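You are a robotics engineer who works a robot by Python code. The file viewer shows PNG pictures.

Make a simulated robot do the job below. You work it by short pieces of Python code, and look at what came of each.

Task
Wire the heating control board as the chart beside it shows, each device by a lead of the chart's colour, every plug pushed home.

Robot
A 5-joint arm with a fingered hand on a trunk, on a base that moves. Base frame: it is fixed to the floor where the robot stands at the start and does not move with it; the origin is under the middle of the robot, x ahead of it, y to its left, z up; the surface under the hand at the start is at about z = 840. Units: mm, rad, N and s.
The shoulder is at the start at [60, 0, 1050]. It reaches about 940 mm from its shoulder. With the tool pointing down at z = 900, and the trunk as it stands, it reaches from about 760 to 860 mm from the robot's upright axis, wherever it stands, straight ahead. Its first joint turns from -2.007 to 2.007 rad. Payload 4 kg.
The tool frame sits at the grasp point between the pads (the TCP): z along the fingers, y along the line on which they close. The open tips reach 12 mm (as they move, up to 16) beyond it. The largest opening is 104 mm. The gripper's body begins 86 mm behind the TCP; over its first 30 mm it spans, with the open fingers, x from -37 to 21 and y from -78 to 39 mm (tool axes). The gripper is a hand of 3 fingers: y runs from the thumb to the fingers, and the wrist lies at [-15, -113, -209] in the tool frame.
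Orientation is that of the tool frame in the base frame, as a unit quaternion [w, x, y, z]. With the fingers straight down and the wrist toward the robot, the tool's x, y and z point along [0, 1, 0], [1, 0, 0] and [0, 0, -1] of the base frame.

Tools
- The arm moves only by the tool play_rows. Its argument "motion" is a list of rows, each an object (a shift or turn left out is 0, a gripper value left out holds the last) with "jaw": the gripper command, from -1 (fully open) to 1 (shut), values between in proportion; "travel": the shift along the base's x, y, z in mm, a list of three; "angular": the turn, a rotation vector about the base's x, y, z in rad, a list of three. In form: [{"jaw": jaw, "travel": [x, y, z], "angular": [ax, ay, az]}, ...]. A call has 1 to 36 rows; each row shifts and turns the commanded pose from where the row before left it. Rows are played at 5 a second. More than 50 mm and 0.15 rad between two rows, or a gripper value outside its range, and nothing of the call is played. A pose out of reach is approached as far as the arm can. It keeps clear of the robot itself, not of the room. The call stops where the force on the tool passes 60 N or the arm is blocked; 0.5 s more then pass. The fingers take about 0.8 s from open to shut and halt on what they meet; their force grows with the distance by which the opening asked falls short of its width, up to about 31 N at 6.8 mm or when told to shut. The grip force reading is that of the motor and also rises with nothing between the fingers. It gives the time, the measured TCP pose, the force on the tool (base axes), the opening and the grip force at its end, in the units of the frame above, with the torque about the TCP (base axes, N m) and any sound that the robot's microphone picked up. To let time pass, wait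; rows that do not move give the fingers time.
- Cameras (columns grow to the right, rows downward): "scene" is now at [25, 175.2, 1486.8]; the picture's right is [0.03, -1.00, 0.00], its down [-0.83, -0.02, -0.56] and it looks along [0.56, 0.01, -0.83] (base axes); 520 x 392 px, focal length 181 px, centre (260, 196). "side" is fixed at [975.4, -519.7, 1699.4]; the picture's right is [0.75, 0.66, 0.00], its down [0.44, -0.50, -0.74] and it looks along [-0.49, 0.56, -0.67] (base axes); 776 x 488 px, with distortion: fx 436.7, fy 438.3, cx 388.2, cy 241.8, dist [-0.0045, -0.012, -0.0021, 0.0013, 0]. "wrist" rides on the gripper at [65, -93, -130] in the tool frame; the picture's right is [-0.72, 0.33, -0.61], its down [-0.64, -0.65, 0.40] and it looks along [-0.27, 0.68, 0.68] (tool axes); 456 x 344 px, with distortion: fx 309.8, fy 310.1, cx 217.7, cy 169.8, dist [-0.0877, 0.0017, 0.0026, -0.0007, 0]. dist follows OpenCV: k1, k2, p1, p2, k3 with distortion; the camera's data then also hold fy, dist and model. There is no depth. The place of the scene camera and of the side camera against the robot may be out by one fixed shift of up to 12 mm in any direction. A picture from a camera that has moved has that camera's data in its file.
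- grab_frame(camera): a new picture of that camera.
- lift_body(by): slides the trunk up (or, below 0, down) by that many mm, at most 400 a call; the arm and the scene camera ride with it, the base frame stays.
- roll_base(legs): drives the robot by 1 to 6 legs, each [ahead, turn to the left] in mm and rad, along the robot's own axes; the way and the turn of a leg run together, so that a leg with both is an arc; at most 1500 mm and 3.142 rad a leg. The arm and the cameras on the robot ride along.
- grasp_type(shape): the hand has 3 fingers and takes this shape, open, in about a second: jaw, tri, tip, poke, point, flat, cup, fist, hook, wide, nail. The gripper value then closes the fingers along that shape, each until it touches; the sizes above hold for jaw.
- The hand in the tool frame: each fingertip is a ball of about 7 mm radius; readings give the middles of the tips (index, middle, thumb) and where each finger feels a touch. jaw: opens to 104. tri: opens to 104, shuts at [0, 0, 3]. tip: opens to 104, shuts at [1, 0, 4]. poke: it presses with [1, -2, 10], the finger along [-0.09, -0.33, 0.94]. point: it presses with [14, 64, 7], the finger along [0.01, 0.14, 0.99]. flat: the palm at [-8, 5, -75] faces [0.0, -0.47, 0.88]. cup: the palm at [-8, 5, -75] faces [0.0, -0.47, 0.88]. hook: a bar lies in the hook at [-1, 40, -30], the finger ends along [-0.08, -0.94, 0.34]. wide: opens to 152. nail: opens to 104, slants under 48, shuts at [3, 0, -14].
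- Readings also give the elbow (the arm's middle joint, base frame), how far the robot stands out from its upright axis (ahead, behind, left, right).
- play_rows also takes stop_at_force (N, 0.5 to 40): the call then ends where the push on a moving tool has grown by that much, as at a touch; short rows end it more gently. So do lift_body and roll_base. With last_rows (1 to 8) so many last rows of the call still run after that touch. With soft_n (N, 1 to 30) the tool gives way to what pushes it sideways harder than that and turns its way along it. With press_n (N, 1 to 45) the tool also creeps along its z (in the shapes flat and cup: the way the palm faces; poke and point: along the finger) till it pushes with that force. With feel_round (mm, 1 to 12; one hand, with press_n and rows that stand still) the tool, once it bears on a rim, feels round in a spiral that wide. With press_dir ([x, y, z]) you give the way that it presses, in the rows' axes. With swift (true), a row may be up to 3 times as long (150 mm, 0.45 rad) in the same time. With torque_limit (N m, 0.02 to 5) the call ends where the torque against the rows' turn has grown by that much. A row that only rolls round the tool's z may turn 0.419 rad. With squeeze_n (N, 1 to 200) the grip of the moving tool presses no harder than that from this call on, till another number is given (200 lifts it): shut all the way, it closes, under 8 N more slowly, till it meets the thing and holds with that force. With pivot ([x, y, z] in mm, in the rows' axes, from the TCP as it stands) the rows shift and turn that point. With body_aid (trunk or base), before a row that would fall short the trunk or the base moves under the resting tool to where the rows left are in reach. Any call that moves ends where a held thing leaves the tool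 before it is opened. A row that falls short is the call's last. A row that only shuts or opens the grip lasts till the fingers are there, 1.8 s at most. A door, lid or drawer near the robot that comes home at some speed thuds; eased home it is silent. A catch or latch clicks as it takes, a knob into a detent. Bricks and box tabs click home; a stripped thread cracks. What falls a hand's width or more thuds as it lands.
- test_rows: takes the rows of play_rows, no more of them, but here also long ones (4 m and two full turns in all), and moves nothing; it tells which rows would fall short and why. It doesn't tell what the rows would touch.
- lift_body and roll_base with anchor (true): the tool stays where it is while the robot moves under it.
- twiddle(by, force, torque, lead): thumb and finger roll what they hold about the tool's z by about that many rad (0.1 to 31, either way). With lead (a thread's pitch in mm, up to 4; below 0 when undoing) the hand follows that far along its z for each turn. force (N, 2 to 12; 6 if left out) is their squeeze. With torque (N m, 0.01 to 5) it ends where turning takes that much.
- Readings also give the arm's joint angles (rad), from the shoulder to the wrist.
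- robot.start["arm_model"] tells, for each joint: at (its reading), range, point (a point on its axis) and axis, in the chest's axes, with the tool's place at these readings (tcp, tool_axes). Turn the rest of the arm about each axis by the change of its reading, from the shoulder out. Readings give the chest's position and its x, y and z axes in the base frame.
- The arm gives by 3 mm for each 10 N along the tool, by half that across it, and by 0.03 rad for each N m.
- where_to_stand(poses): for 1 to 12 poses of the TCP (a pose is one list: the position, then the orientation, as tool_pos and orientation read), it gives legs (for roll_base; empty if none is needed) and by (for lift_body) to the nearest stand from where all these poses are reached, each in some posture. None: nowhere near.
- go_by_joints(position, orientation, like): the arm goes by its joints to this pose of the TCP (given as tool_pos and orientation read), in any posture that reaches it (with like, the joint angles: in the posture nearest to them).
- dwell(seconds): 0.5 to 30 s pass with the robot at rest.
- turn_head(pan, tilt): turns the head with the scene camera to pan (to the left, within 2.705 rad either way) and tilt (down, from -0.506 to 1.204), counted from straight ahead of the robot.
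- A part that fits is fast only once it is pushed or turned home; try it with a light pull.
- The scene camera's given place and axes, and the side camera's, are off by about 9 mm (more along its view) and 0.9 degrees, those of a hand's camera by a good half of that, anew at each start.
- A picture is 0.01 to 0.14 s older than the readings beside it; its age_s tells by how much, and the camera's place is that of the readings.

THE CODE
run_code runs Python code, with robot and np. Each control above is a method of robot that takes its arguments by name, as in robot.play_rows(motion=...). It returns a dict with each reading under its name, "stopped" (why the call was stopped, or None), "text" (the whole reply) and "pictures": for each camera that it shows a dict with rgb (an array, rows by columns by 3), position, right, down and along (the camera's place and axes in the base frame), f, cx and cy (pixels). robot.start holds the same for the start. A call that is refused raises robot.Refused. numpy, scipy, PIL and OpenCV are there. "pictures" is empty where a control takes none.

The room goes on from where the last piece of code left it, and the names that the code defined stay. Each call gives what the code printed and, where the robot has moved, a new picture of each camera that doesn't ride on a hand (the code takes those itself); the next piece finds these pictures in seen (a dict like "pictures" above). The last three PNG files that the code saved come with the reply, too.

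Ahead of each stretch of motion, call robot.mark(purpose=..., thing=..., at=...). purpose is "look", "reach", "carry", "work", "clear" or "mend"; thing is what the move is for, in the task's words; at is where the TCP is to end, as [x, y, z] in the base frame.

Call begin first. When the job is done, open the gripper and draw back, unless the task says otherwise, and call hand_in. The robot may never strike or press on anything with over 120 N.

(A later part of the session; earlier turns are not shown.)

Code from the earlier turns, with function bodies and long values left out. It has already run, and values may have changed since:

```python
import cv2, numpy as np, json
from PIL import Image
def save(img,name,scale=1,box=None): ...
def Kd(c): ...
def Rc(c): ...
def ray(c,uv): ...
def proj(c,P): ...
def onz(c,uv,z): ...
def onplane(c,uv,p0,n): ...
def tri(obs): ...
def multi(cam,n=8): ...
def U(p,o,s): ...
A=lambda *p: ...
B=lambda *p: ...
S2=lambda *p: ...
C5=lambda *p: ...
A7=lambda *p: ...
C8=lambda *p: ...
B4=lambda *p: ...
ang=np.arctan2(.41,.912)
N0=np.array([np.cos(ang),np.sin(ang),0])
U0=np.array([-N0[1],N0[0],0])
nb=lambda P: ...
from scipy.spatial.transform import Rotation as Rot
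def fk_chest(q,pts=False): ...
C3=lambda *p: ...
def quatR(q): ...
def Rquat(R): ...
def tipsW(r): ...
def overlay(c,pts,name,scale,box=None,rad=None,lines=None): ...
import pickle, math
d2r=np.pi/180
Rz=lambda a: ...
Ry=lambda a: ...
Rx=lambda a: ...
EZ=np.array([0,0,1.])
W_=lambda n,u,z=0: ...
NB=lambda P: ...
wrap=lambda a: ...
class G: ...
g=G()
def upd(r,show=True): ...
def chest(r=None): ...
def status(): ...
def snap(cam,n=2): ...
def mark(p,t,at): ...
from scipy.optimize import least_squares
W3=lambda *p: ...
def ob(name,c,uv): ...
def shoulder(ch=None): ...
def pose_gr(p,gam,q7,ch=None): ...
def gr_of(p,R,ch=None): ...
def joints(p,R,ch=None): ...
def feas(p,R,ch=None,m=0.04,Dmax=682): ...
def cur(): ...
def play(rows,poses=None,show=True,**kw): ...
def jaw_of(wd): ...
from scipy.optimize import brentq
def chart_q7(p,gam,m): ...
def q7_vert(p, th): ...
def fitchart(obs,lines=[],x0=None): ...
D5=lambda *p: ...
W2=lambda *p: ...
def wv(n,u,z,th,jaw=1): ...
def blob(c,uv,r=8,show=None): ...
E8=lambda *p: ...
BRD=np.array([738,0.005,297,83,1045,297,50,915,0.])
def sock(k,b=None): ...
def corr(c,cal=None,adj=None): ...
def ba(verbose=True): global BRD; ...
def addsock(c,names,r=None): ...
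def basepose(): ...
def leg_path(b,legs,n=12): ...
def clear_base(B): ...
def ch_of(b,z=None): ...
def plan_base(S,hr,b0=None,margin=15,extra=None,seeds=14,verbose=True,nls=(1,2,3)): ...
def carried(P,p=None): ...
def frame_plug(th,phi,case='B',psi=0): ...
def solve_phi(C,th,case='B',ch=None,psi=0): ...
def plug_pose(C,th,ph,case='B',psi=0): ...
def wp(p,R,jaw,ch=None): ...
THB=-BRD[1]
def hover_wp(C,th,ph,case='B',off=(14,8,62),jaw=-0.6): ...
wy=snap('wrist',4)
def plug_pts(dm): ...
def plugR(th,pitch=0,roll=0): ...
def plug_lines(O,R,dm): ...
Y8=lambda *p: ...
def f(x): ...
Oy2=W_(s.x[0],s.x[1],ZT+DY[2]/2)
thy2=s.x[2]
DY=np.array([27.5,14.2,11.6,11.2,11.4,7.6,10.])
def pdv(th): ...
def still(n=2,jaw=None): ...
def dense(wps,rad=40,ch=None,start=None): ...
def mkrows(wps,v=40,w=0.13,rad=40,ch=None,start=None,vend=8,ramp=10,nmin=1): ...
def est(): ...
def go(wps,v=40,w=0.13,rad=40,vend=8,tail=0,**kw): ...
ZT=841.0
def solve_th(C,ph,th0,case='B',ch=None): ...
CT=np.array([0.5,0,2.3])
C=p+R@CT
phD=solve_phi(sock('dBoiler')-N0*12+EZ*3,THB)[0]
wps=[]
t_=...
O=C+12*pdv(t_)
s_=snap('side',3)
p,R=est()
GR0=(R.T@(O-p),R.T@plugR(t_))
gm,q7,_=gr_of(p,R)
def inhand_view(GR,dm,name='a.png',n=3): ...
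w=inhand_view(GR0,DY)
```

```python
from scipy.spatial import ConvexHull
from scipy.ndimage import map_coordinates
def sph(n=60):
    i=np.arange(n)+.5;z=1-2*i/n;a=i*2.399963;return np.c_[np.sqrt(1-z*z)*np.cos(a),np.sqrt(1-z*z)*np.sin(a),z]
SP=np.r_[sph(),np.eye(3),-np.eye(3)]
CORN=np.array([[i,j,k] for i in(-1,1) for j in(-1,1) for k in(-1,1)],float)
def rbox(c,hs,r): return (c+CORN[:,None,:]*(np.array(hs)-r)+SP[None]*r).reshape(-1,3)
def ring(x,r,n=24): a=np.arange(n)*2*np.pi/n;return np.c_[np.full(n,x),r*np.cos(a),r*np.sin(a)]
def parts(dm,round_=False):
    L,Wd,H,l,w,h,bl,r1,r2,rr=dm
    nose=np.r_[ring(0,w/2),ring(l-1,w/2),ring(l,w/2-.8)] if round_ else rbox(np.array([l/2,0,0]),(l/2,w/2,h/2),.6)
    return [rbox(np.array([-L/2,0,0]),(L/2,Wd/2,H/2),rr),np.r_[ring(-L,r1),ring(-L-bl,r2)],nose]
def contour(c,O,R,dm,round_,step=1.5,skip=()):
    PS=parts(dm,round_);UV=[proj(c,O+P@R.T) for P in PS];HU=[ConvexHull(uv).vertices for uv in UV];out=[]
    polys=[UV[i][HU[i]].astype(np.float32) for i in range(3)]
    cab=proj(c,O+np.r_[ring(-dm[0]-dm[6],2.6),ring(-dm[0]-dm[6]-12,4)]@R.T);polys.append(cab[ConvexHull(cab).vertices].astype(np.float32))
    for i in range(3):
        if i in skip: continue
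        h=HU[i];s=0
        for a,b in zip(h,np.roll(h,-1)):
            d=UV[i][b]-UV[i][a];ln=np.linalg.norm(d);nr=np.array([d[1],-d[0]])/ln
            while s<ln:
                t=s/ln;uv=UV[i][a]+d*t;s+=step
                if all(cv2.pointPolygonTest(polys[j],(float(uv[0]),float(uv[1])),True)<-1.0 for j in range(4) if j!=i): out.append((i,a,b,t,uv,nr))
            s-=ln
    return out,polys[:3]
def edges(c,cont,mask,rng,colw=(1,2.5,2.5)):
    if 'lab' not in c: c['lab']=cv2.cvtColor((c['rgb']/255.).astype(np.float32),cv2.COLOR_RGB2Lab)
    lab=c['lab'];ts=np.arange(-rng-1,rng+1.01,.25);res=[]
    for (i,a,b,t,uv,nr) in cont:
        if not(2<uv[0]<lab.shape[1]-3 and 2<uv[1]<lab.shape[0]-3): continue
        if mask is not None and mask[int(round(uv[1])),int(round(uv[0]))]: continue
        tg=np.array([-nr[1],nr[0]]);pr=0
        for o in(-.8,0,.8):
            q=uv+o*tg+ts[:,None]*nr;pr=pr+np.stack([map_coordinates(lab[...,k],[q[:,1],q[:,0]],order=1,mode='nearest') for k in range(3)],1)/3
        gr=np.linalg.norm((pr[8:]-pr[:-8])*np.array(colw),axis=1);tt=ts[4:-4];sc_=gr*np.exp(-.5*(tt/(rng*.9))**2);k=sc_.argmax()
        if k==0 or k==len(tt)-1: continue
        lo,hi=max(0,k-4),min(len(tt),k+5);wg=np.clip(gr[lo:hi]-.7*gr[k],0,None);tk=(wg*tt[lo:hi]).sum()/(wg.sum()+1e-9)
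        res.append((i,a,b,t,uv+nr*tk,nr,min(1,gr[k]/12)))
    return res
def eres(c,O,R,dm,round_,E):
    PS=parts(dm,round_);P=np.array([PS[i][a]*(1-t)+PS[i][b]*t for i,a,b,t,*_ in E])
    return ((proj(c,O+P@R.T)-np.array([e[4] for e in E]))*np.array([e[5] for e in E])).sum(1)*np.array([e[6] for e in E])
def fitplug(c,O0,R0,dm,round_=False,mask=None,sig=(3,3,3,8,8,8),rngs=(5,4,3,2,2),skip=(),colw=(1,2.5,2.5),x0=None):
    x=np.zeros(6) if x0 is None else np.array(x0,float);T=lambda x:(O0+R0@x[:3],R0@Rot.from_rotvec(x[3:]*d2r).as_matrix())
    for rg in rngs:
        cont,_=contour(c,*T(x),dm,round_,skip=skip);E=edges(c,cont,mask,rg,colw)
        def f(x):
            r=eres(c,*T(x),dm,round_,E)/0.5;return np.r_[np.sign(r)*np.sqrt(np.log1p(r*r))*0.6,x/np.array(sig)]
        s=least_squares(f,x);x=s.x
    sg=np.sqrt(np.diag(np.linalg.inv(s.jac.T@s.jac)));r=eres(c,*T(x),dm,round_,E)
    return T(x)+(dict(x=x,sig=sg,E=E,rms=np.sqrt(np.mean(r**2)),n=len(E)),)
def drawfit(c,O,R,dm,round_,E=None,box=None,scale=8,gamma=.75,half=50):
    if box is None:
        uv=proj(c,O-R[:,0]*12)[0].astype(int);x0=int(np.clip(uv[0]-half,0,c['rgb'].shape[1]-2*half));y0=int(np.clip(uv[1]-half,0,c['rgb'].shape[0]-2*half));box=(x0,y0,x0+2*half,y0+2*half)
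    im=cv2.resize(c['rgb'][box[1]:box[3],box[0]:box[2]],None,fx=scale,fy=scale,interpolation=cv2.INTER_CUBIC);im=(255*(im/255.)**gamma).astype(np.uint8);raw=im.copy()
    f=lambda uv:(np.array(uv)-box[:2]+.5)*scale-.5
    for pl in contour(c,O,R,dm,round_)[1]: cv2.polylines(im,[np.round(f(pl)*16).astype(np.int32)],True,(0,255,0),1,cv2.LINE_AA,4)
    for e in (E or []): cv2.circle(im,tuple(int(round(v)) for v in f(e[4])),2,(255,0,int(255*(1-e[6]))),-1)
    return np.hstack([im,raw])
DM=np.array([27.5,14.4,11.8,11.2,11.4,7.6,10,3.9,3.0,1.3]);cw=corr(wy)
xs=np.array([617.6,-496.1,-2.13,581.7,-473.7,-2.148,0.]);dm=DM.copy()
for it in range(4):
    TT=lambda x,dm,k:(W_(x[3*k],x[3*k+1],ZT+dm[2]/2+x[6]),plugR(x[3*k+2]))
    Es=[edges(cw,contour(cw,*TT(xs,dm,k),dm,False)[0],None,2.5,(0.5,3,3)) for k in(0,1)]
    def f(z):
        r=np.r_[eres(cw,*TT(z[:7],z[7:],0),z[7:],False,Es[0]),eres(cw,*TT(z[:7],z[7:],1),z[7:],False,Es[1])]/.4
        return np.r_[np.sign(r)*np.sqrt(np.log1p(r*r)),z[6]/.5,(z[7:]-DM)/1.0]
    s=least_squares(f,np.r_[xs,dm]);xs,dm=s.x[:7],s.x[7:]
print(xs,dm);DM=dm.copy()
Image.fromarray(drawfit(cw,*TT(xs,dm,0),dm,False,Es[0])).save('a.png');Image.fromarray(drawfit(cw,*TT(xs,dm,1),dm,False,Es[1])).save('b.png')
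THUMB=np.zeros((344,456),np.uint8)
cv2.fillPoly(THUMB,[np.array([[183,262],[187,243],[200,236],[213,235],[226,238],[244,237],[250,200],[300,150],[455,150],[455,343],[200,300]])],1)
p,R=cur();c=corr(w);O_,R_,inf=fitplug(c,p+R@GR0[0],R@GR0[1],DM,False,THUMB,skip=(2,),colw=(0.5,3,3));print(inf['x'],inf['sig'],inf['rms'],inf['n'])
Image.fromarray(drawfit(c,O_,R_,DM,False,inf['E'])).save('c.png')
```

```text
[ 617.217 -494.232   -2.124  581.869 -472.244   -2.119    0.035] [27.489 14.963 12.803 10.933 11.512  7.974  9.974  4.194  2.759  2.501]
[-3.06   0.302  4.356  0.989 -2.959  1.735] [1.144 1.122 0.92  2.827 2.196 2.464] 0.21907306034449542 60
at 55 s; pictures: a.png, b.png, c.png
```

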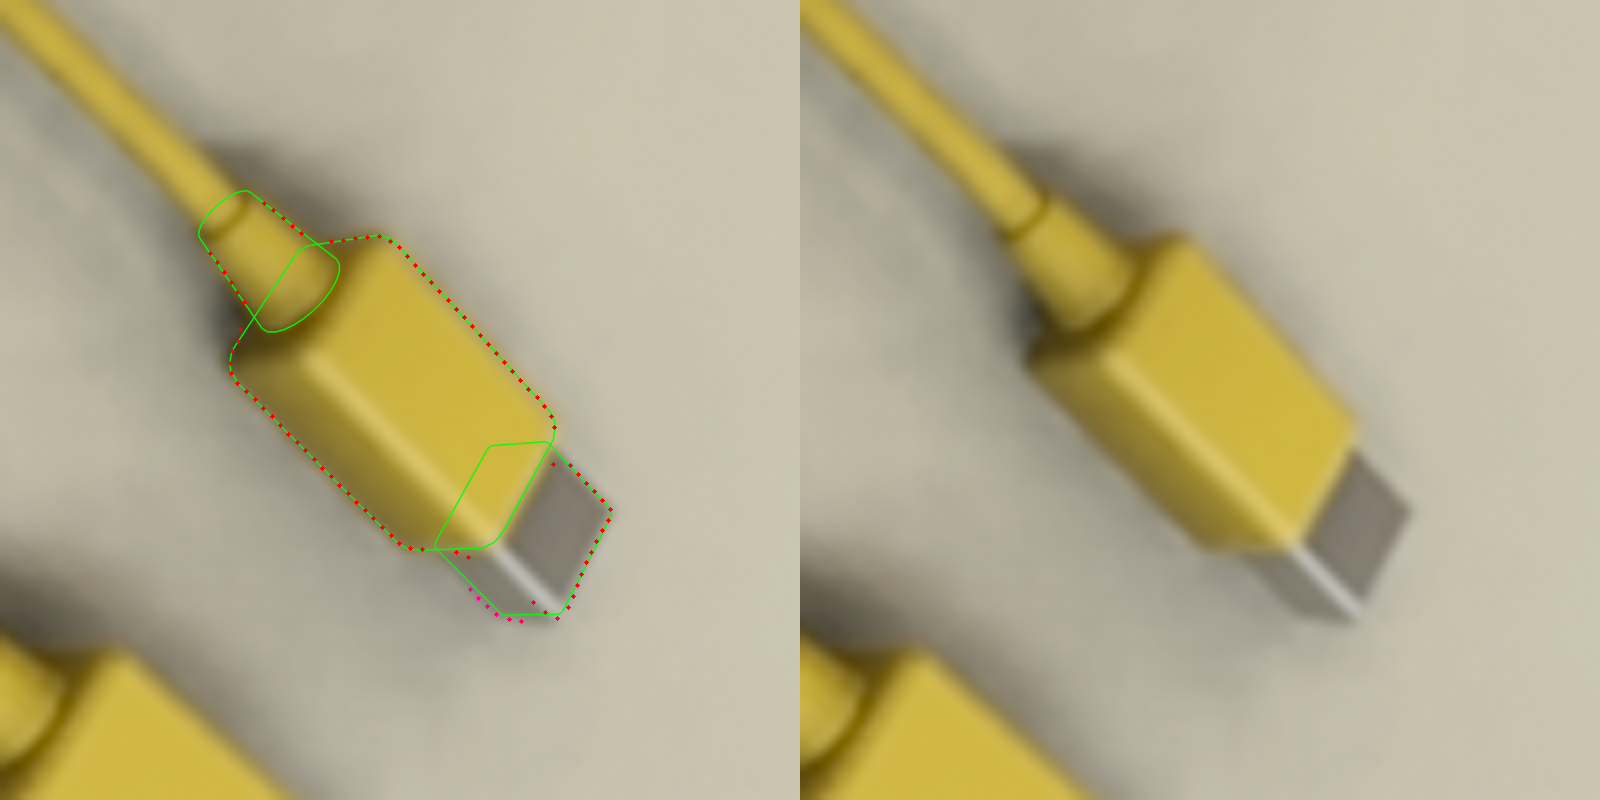

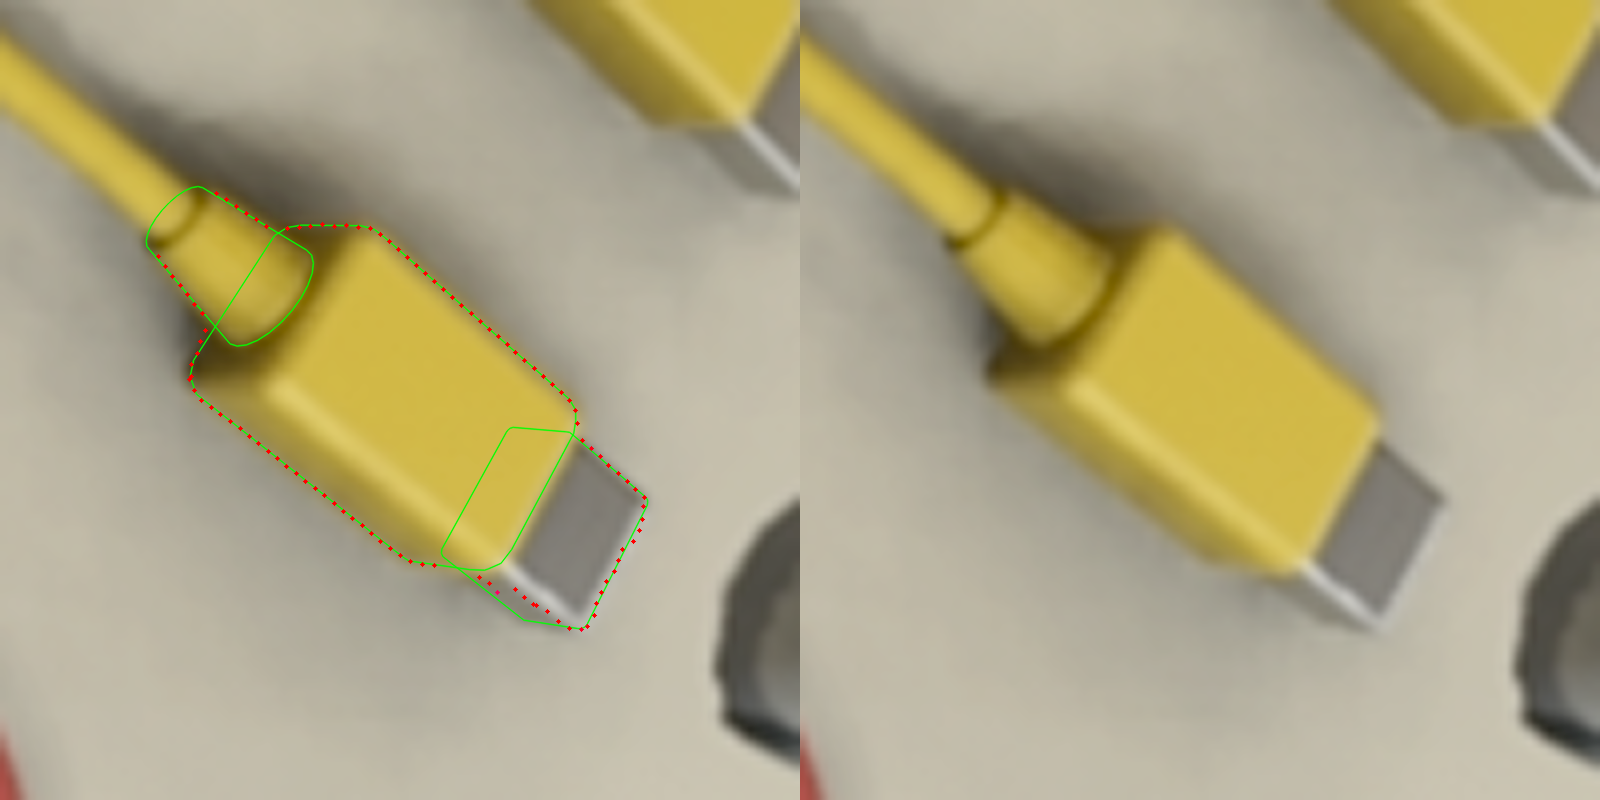

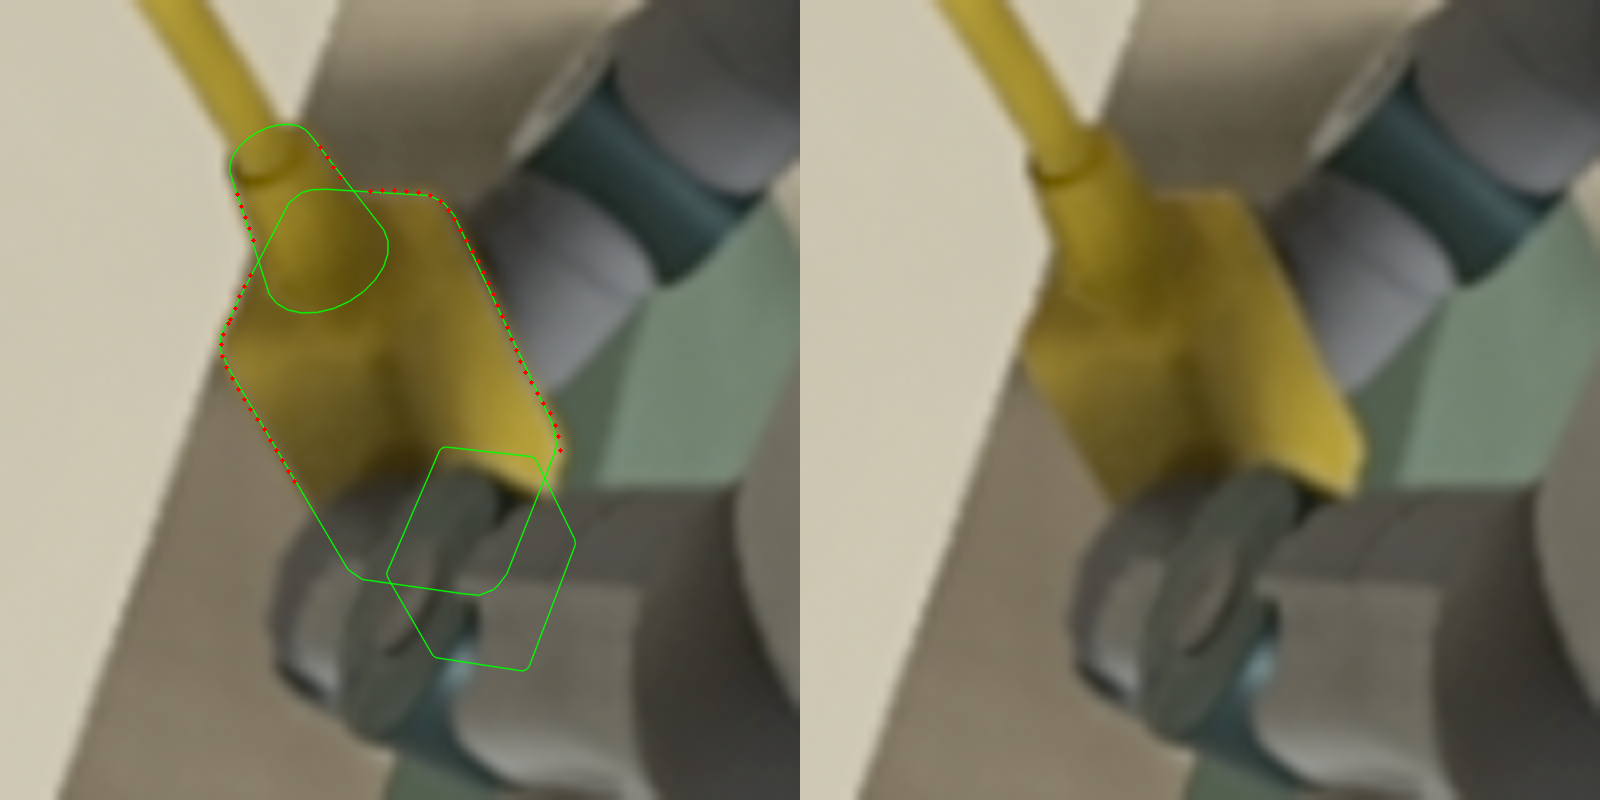

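```python
cs=[]
for c in g.pics:
    if c['cam']=='wrist':
        R=quatR(c['r']['orientation']);cs.append(np.r_[R.T@(c['position']-np.array(c['r']['tool_pos'])),(Rc(c)@R).ravel()])
cs=np.array(cs);print(cs.mean(0),cs.std(0))
CAMT=cs.mean(0)
def toolcam(w):
    d=dict(w);d['position']=CAMT[:3];d['right'],d['down'],d['along']=CAMT[3:].reshape(3,3);return corr(d)
gm,q7,_=gr_of(*est());S=NB(shoulder())
def pol(a,r,z): return W_(S[0]+r*math.cos(a*d2r),S[1]+r*math.sin(a*d2r),z)
go([(pol(-45,560,1200),gm,q7,1),(pol(-32,500,1440),gm,q7,1),(pol(-10,480,1455),gm,q7,1),(pol(15,480,1455),gm,q7,1),(pol(40,490,1455),gm,q7,1)],v=40,rad=120,vend=4)
upd(robot.dwell(seconds=1.0),False)
s_=snap('side',1);c_=snap('scene',1);save(s_['rgb'],'a.png',3,(250,0,620,330));save(c_['rgb'],'b.png',3)
w=snap('wrist',1);save(w['rgb'],'c.png',2)
```

```text
[  65.612  -93.314 -131.317   -0.719    0.327   -0.614   -0.641   -0.652    0.404   -0.268    0.684    0.679] [1.017 0.633 0.883 0.001 0.001 0.001 0.001 0.001 0.001 0.001 0.001 0.001]
t 62.0 stop: None | tcp nuz [ 610.9  383.4 1452.6] F nuz [-0.1 -0.3  0. ] w 10.2 gf 14.0 | base [ 178.4   87.2 1129.5] -18.4 q [-1.052 -0.061  1.262  1.079 -0.866]
   >> touch: [[0.8, 7.2, 3.8], -, [0.0, -9.2, 2.9]] | joints allow a turn about the tool's z of: [0.0, 0.0]
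   err nuz [ 0.2  0.4 -2.4] rot [ 0.01 -0.08 -0.09]
at 66 s; pictures: scene, side, a.png, b.png, c.png
```

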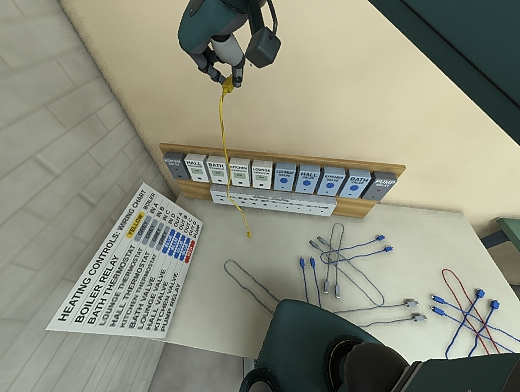

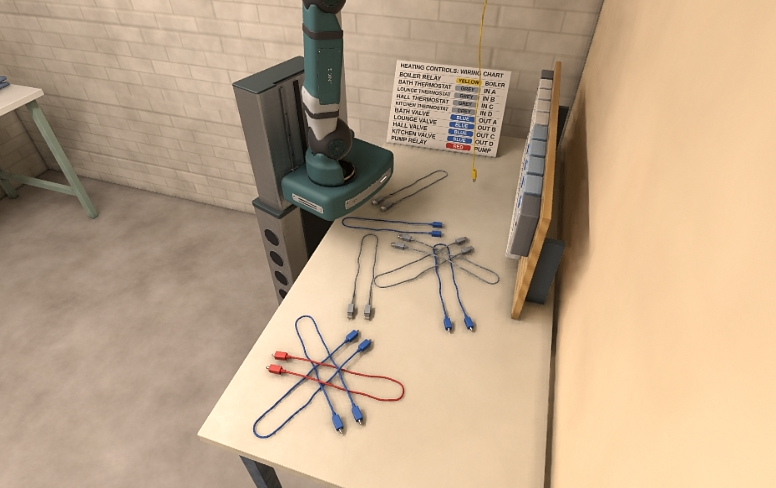

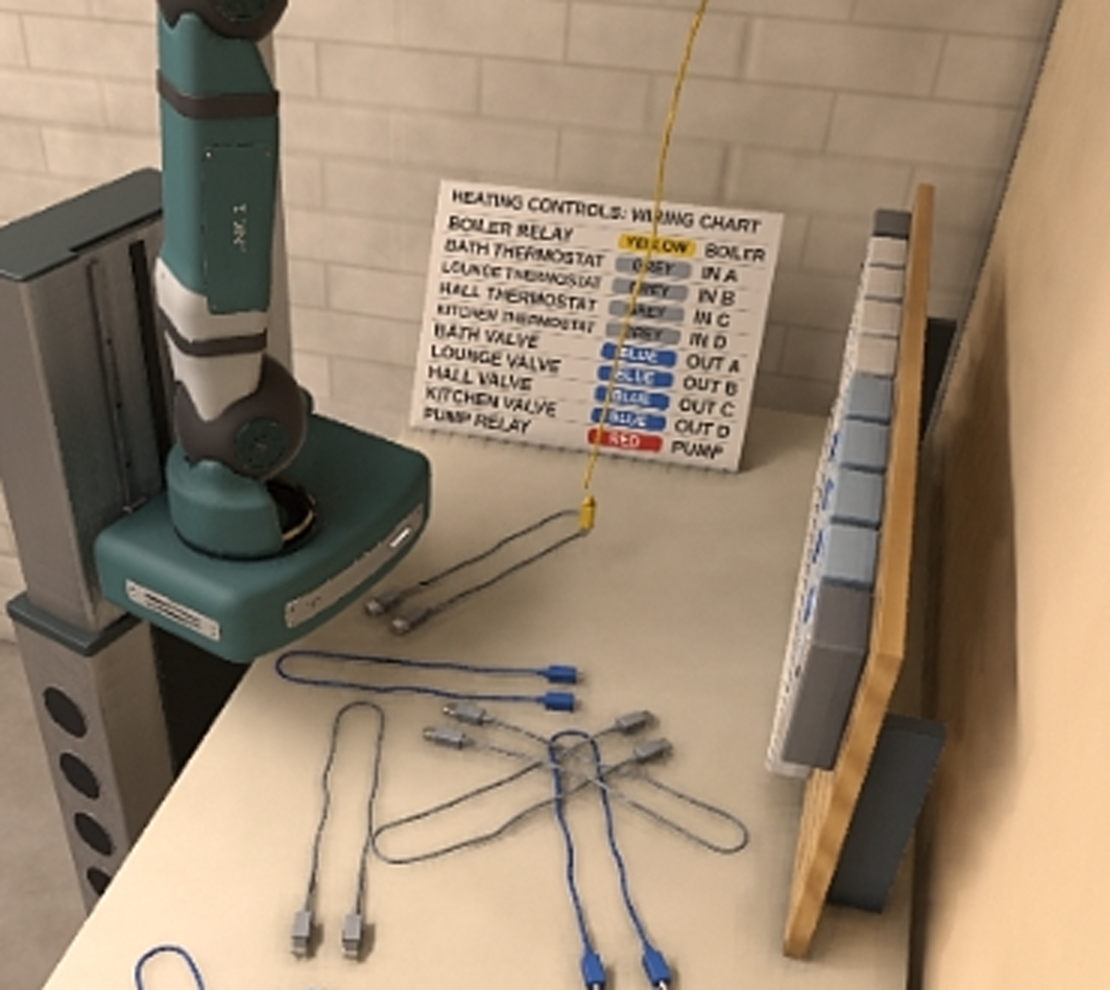

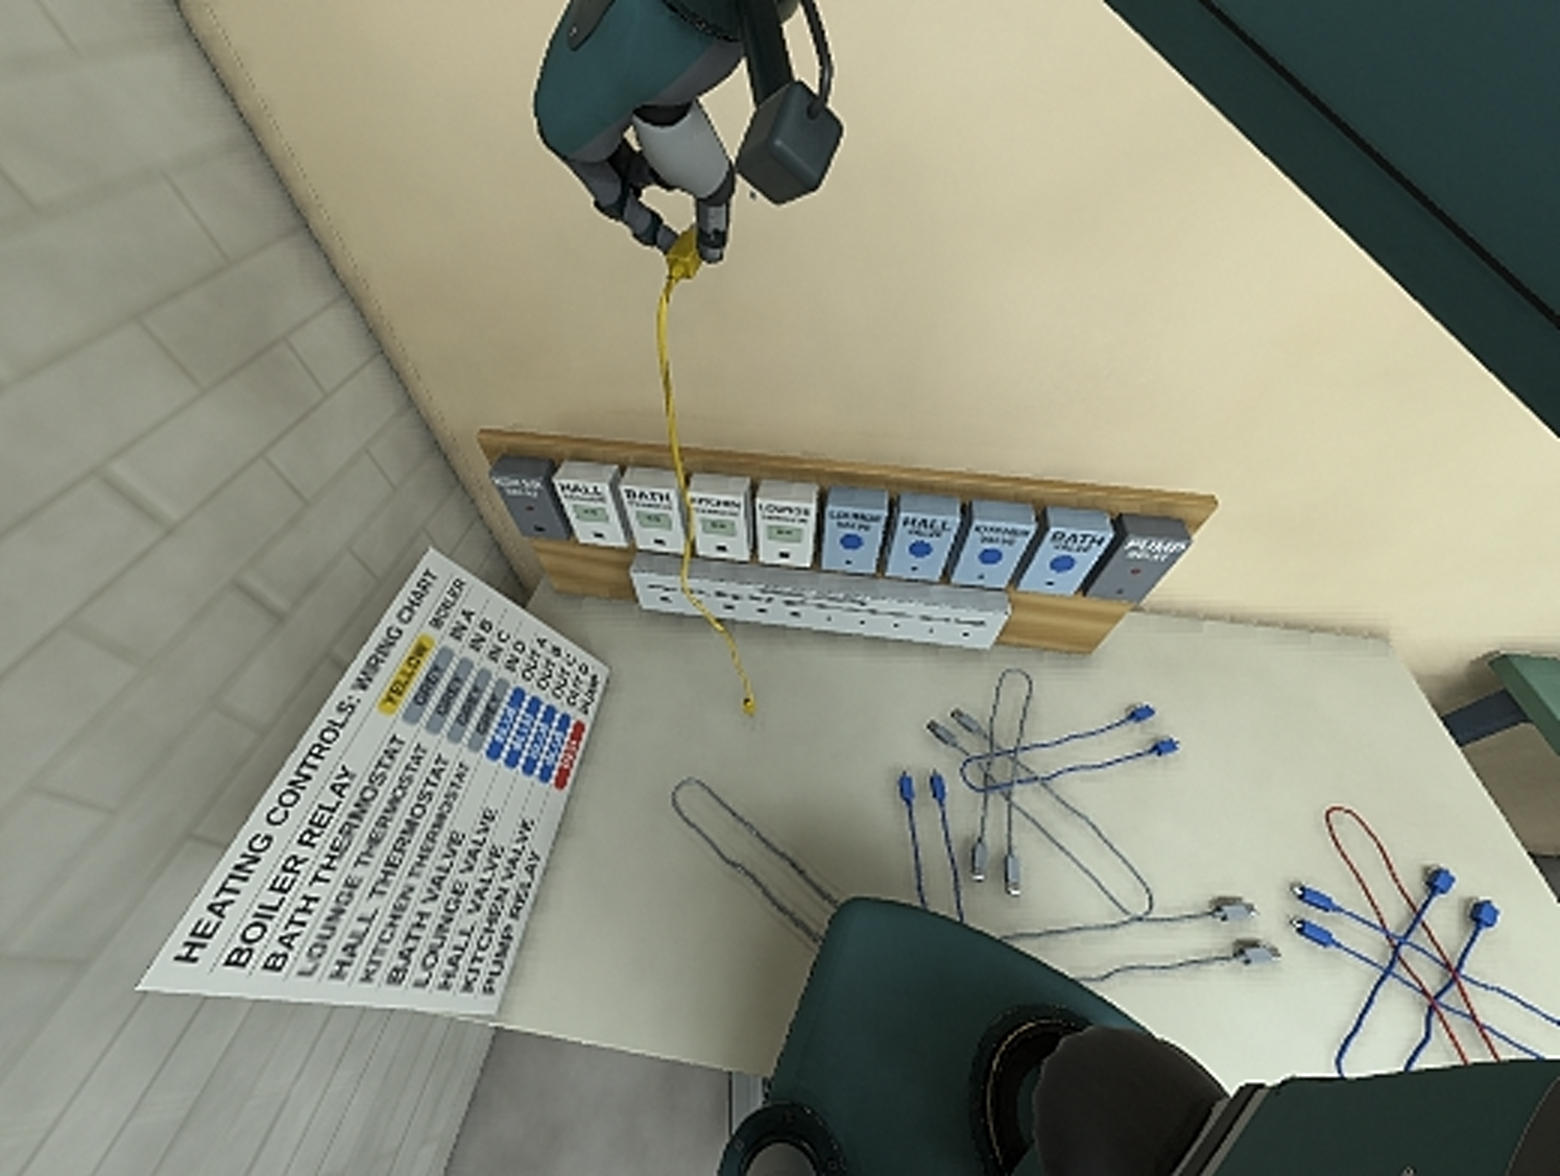

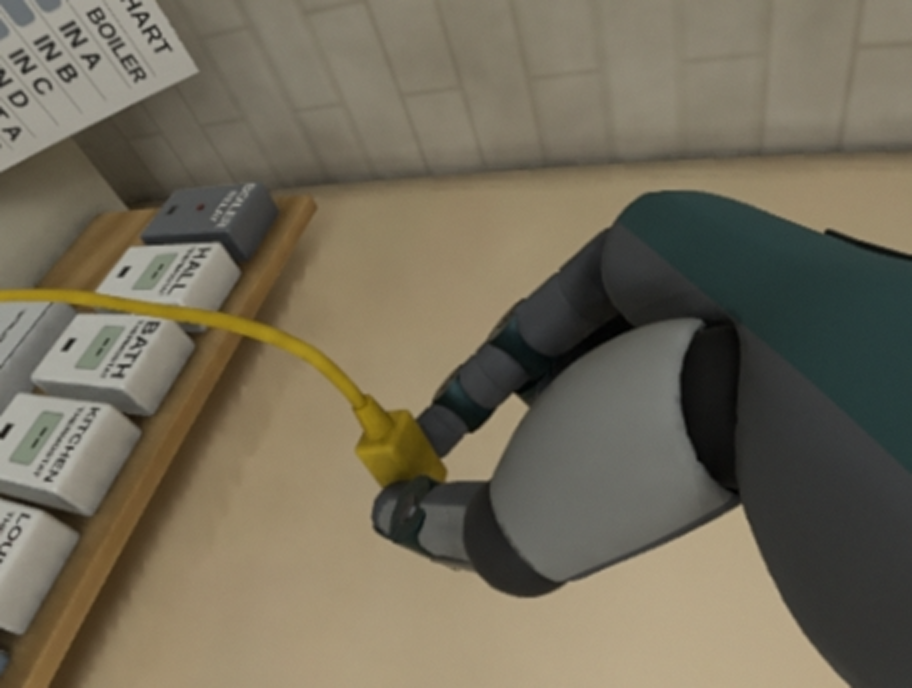

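```python
def fitplug(c,O0,R0,dm,round_=False,mask=None,sig=(3,3,3,8,8,8),rngs=(5,4,3,2,2),skip=(),colw=(1,2.5,2.5),x0=None,oc=(0,0,0)):
    x=np.zeros(6) if x0 is None else np.array(x0,float);oc=np.array(oc,float)
    def T(x):
        R=R0@Rot.from_rotvec(x[3:]*d2r).as_matrix();return O0+R0@(x[:3]+oc)-R@oc,R
    for rg in rngs:
        cont,_=contour(c,*T(x),dm,round_,skip=skip);E=edges(c,cont,mask,rg,colw)
        def f(x):
            r=eres(c,*T(x),dm,round_,E)/0.5;return np.r_[np.sign(r)*np.sqrt(np.log1p(r*r))*0.6,x/np.array(sig)]
        s=least_squares(f,x);x=s.x
    sg=np.sqrt(np.diag(np.linalg.inv(s.jac.T@s.jac)));r=eres(c,*T(x),dm,round_,E)
    return T(x)+(dict(x=x,sig=sg,E=E,rms=np.sqrt(np.mean(r**2)),n=len(E)),)
def Rphi(ph): return np.array([[-math.cos(ph),0,-math.sin(ph)],[0,1,0],[math.sin(ph),0,-math.cos(ph)]])
def fit_hand(w,ph,dm,round_=False,name='a.png',colw=(.7,3,3),grip=12,x0=None,rngs=(5,4,3,2,2),sig=(3,.4,3,6,8,4)):
    c=toolcam(w);ft=np.array(w['r']['fingertips']);Cc=np.array([0.5,(ft[0,1]+ft[2,1])/2,3.4]);R0=Rphi(ph)
    O0=Cc+R0@np.array([grip,0,-1.5])
    O,R,inf=fitplug(c,O0,R0,dm,round_,THUMB,sig=sig,skip=(2,),colw=colw,oc=(-grip,0,0),x0=x0,rngs=rngs)
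    Cp=R.T@(Cc-O);pe=math.atan2(R[2,0],-R[0,0])
    print('pinch in plug frame',Cp.round(1),'phi_eff %.1f yaw %.1f roll %.1f'%(pe/d2r,math.asin(R[1,0])/d2r,inf['x'][3]),'sig',inf['sig'].round(1),'rms %.2f n %d'%(inf['rms'],inf['n']),'tip(tool)',(O+R[:,0]*dm[3]).round(1))
    if name: Image.fromarray(drawfit(c,O,R,dm,round_,inf['E'])).save(name)
    return O,R
wprev=[c for c in g.pics if c['cam']=='wrist']
fit_hand(wprev[-3],phD,DM,name=None);fit_hand(wprev[-2],phD,DM,name=None);GR=fit_hand(w,phD,DM)
P,e=tri([(corr(s_),U((587,513),(250,0),3)),(corr(c_),W3(748,705))]);print(NB(P),e)
save(s_['rgb'],'b.png',20,(435,155,460,190));
```

```text
pinch in plug frame [-8.   0.4  2. ] phi_eff 36.5 yaw -0.8 roll 6.4 sig [0.7 0.4 0.3 2.5 1.9 2.3] rms 0.34 n 61 tip(tool) [-13.5  -2.   16.3]
pinch in plug frame [-9.4  0.2  2.1] phi_eff 30.9 yaw 0.8 roll 1.6 sig [0.7 0.4 0.3 2.6 2.  2.2] rms 0.27 n 59 tip(tool) [-15.8  -0.6  15.7]
pinch in plug frame [-8.8 -0.2  1.5] phi_eff 25.3 yaw 1.9 roll -0.7 sig [0.6 0.4 0.3 2.7 1.8 1.8] rms 0.19 n 63 tip(tool) [-16.7  -1.6  13.2]
[538.279 349.127 932.571] [array([ 9.8, -4.9]), array([2.6, 9.1])]
at 66 s; pictures: a.png, b.png
```

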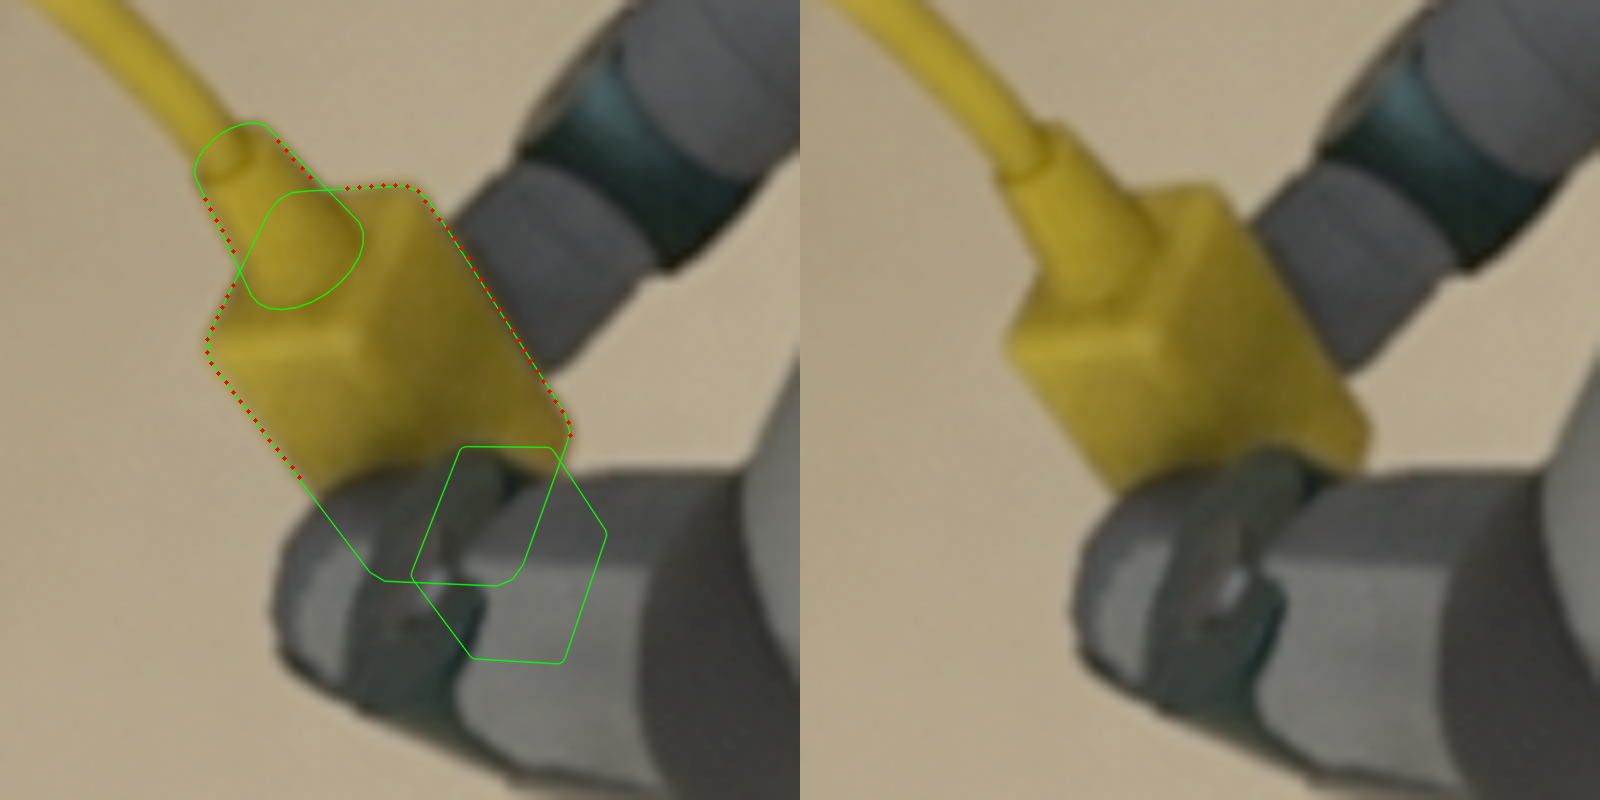

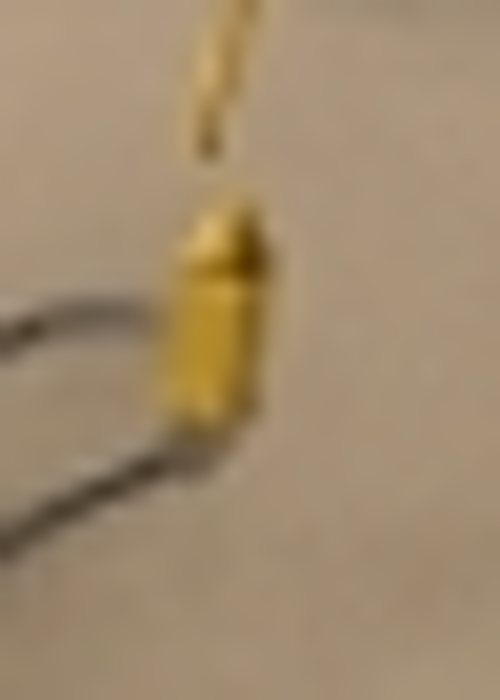

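```python
def bdir(): return W_(math.cos(BRD[1]),-math.sin(BRD[1]))
def mis(R,GR):
    Rb=Rz(ang-BRD[1]);return Rot.from_matrix(Rb.T@R@GR[1]).as_rotvec()/d2r*[1,-1,1]   # roll, nose-up, yaw-left
def ins_pose(k,GR,dm,gap,off=(0,0),sg=(2,5,4),ch=None,x0=(2.3,-.9),bias=(0,0,0)):
    tipt=GR[0]+GR[1][:,0]*dm[3];T=sock(k)-bdir()*gap+U0*off[0]+EZ*off[1]
    def ps(x):
        p=T.copy()
        for i in range(4): R=pose_gr(p,x[0],x[1],ch);p=T-R@tipt
        return p,R
    s=least_squares(lambda x:(mis(ps(x)[1],GR)-bias)/np.array(sg),x0);return ps(s.x)
pi_,Ri=ins_pose('dBoiler',GR,DM,14);print(NB(pi_),mis(Ri,GR),joints(pi_,Ri))
mark('carry','yellow lead',pi_)
go([(W_(645,350,1415),gm,q7,1),(W_(530,385,1290),gm,q7,1),(W_(540,470,1150),gm,q7,1),wp(pi_+W_(-45,-50,15),Ri,1)[:1]+wp(pi_,Ri,1)[1:],wp(pi_,Ri,1)],v=36,rad=[40,70,70,30],vend=4)
w=snap('wrist',1);GR=fit_hand(w,25*d2r,DM,grip=9)
p,R=cur();print('tip-socket nuz',NB(p+R@(GR[0]+GR[1][:,0]*DM[3])-sock('dBoiler')),mis(R,GR))
def rect(k,hw=6.6,hh=4.6): return [sock(k)+U0*a+EZ*b for a,b in((-hw,-hh),(hw,-hh),(hw,hh),(-hw,hh),(-hw,-hh))]
overlay(corr(w),None,'b.png',3,lines=[rect('dBoiler'),rect('dHallT'),rect('dBathT'),rect('hBoiler')])
s_=snap('side',1);save(s_['rgb'],'c.png',5,(380,40,580,240))
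```

```text
[ 708.174  679.454 1047.082] [-0.37   3.134 -2.346] (array([-1.249,  0.867,  1.044,  0.434, -0.729]), 638.8456692852919)
Traceback (most recent call last):
  File "code35", line 14, in <module>
    go([(W_(645,350,1415),gm,q7,1),(W_(530,385,1290),gm,q7,1),(W_(540,470,1150),gm,q7,1),wp(pi_+W_(-45,-50,15),Ri,1)[:1]+wp(pi_,Ri,1)[1:],wp(pi_,Ri,1)],v=36,rad=[40,70,70,30],vend=4)
    ~~^^^^^^^^^^^^^^^^^^^^^^^^^^^^^^^^^^^^^^^^^^^^^^^^^^^^^^^^^^^^^^^^^^^^^^^^^^^^^^^^^^^^^^^^^^^^^^^^^^^^^^^^^^^^^^^^^^^^^^^^^^^^^^^^^^^^^^^^^^^^^^^^^^^^^^^^^^^^^^^^^^^^^^^^^^^^^^^^
  File "code29", line 38, in go
    if bad: raise Exception('infeasible rows %s of %d %s'%(bad,len(rows),joints(*poses[bad[0]])))
            ^^^^^^^^^^^^^^^^^^^^^^^^^^^^^^^^^^^^^^^^^^^^^^^^^^^^^^^^^^^^^^^^^^^^^^^^^^^^^^^^^^^^^
Exception: infeasible rows [6] of 21 (array([-1.176, -0.307,  1.991,  0.597, -0.862]), 440.42188124572135)
at 66 s; pictures: none, as the robot has not moved
```

```python
go([(W_(650,355,1415),gm,q7,1),(W_(548,415,1285),gm,q7,1),(W_(555,490,1150),gm,q7,1),wp(pi_+W_(-45,-50,15),Ri,1)[:1]+wp(pi_,Ri,1)[1:],wp(pi_,Ri,1)],v=36,rad=[40,70,70,30],vend=4)
w=snap('wrist',1);GR=fit_hand(w,25*d2r,DM,grip=9)
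p,R=cur();print('tip-socket nuz',NB(p+R@(GR[0]+GR[1][:,0]*DM[3])-sock('dBoiler')),mis(R,GR))
def rect(k,hw=6.6,hh=4.6): return [sock(k)+U0*a+EZ*b for a,b in((-hw,-hh),(hw,-hh),(hw,hh),(-hw,hh),(-hw,-hh))]
overlay(corr(w),None,'b.png',3,lines=[rect('dBoiler'),rect('dHallT'),rect('dBathT'),rect('hBoiler')])
s_=snap('side',1);save(s_['rgb'],'c.png',5,(380,40,580,240))
```

```text
t 74.3 stop: None | tcp nuz [ 709.6  678.3 1046.6] F nuz [ 0.2 -0.6 -0.4] w 6.9 gf 14.5 | base [ 178.4   87.2 1129.5] -18.4 q [-1.246  0.871  1.038  0.436 -0.735]
   >> touch: [[0.3, 4.9, 2.4], -, [-5.3, -9.6, 2.5]] | joints allow a turn about the tool's z of: [0.0, 0.0]
   err nuz [ 1.4 -1.2 -0.5] rot [-0.25 -0.21  0.12]
pinch in plug frame [-10.    0.2   1.6] phi_eff 23.1 yaw 4.1 roll -0.6 sig [0.6 0.4 0.4 2.9 2.  1.7] rms 0.22 n 59 tip(tool) [-18.1  -1.   13.1]
tip-socket nuz [-11.339  -0.496   0.395] [-0.838  5.617 -0.05 ]
at 75 s; pictures: scene, side, a.png, b.png, c.png
```

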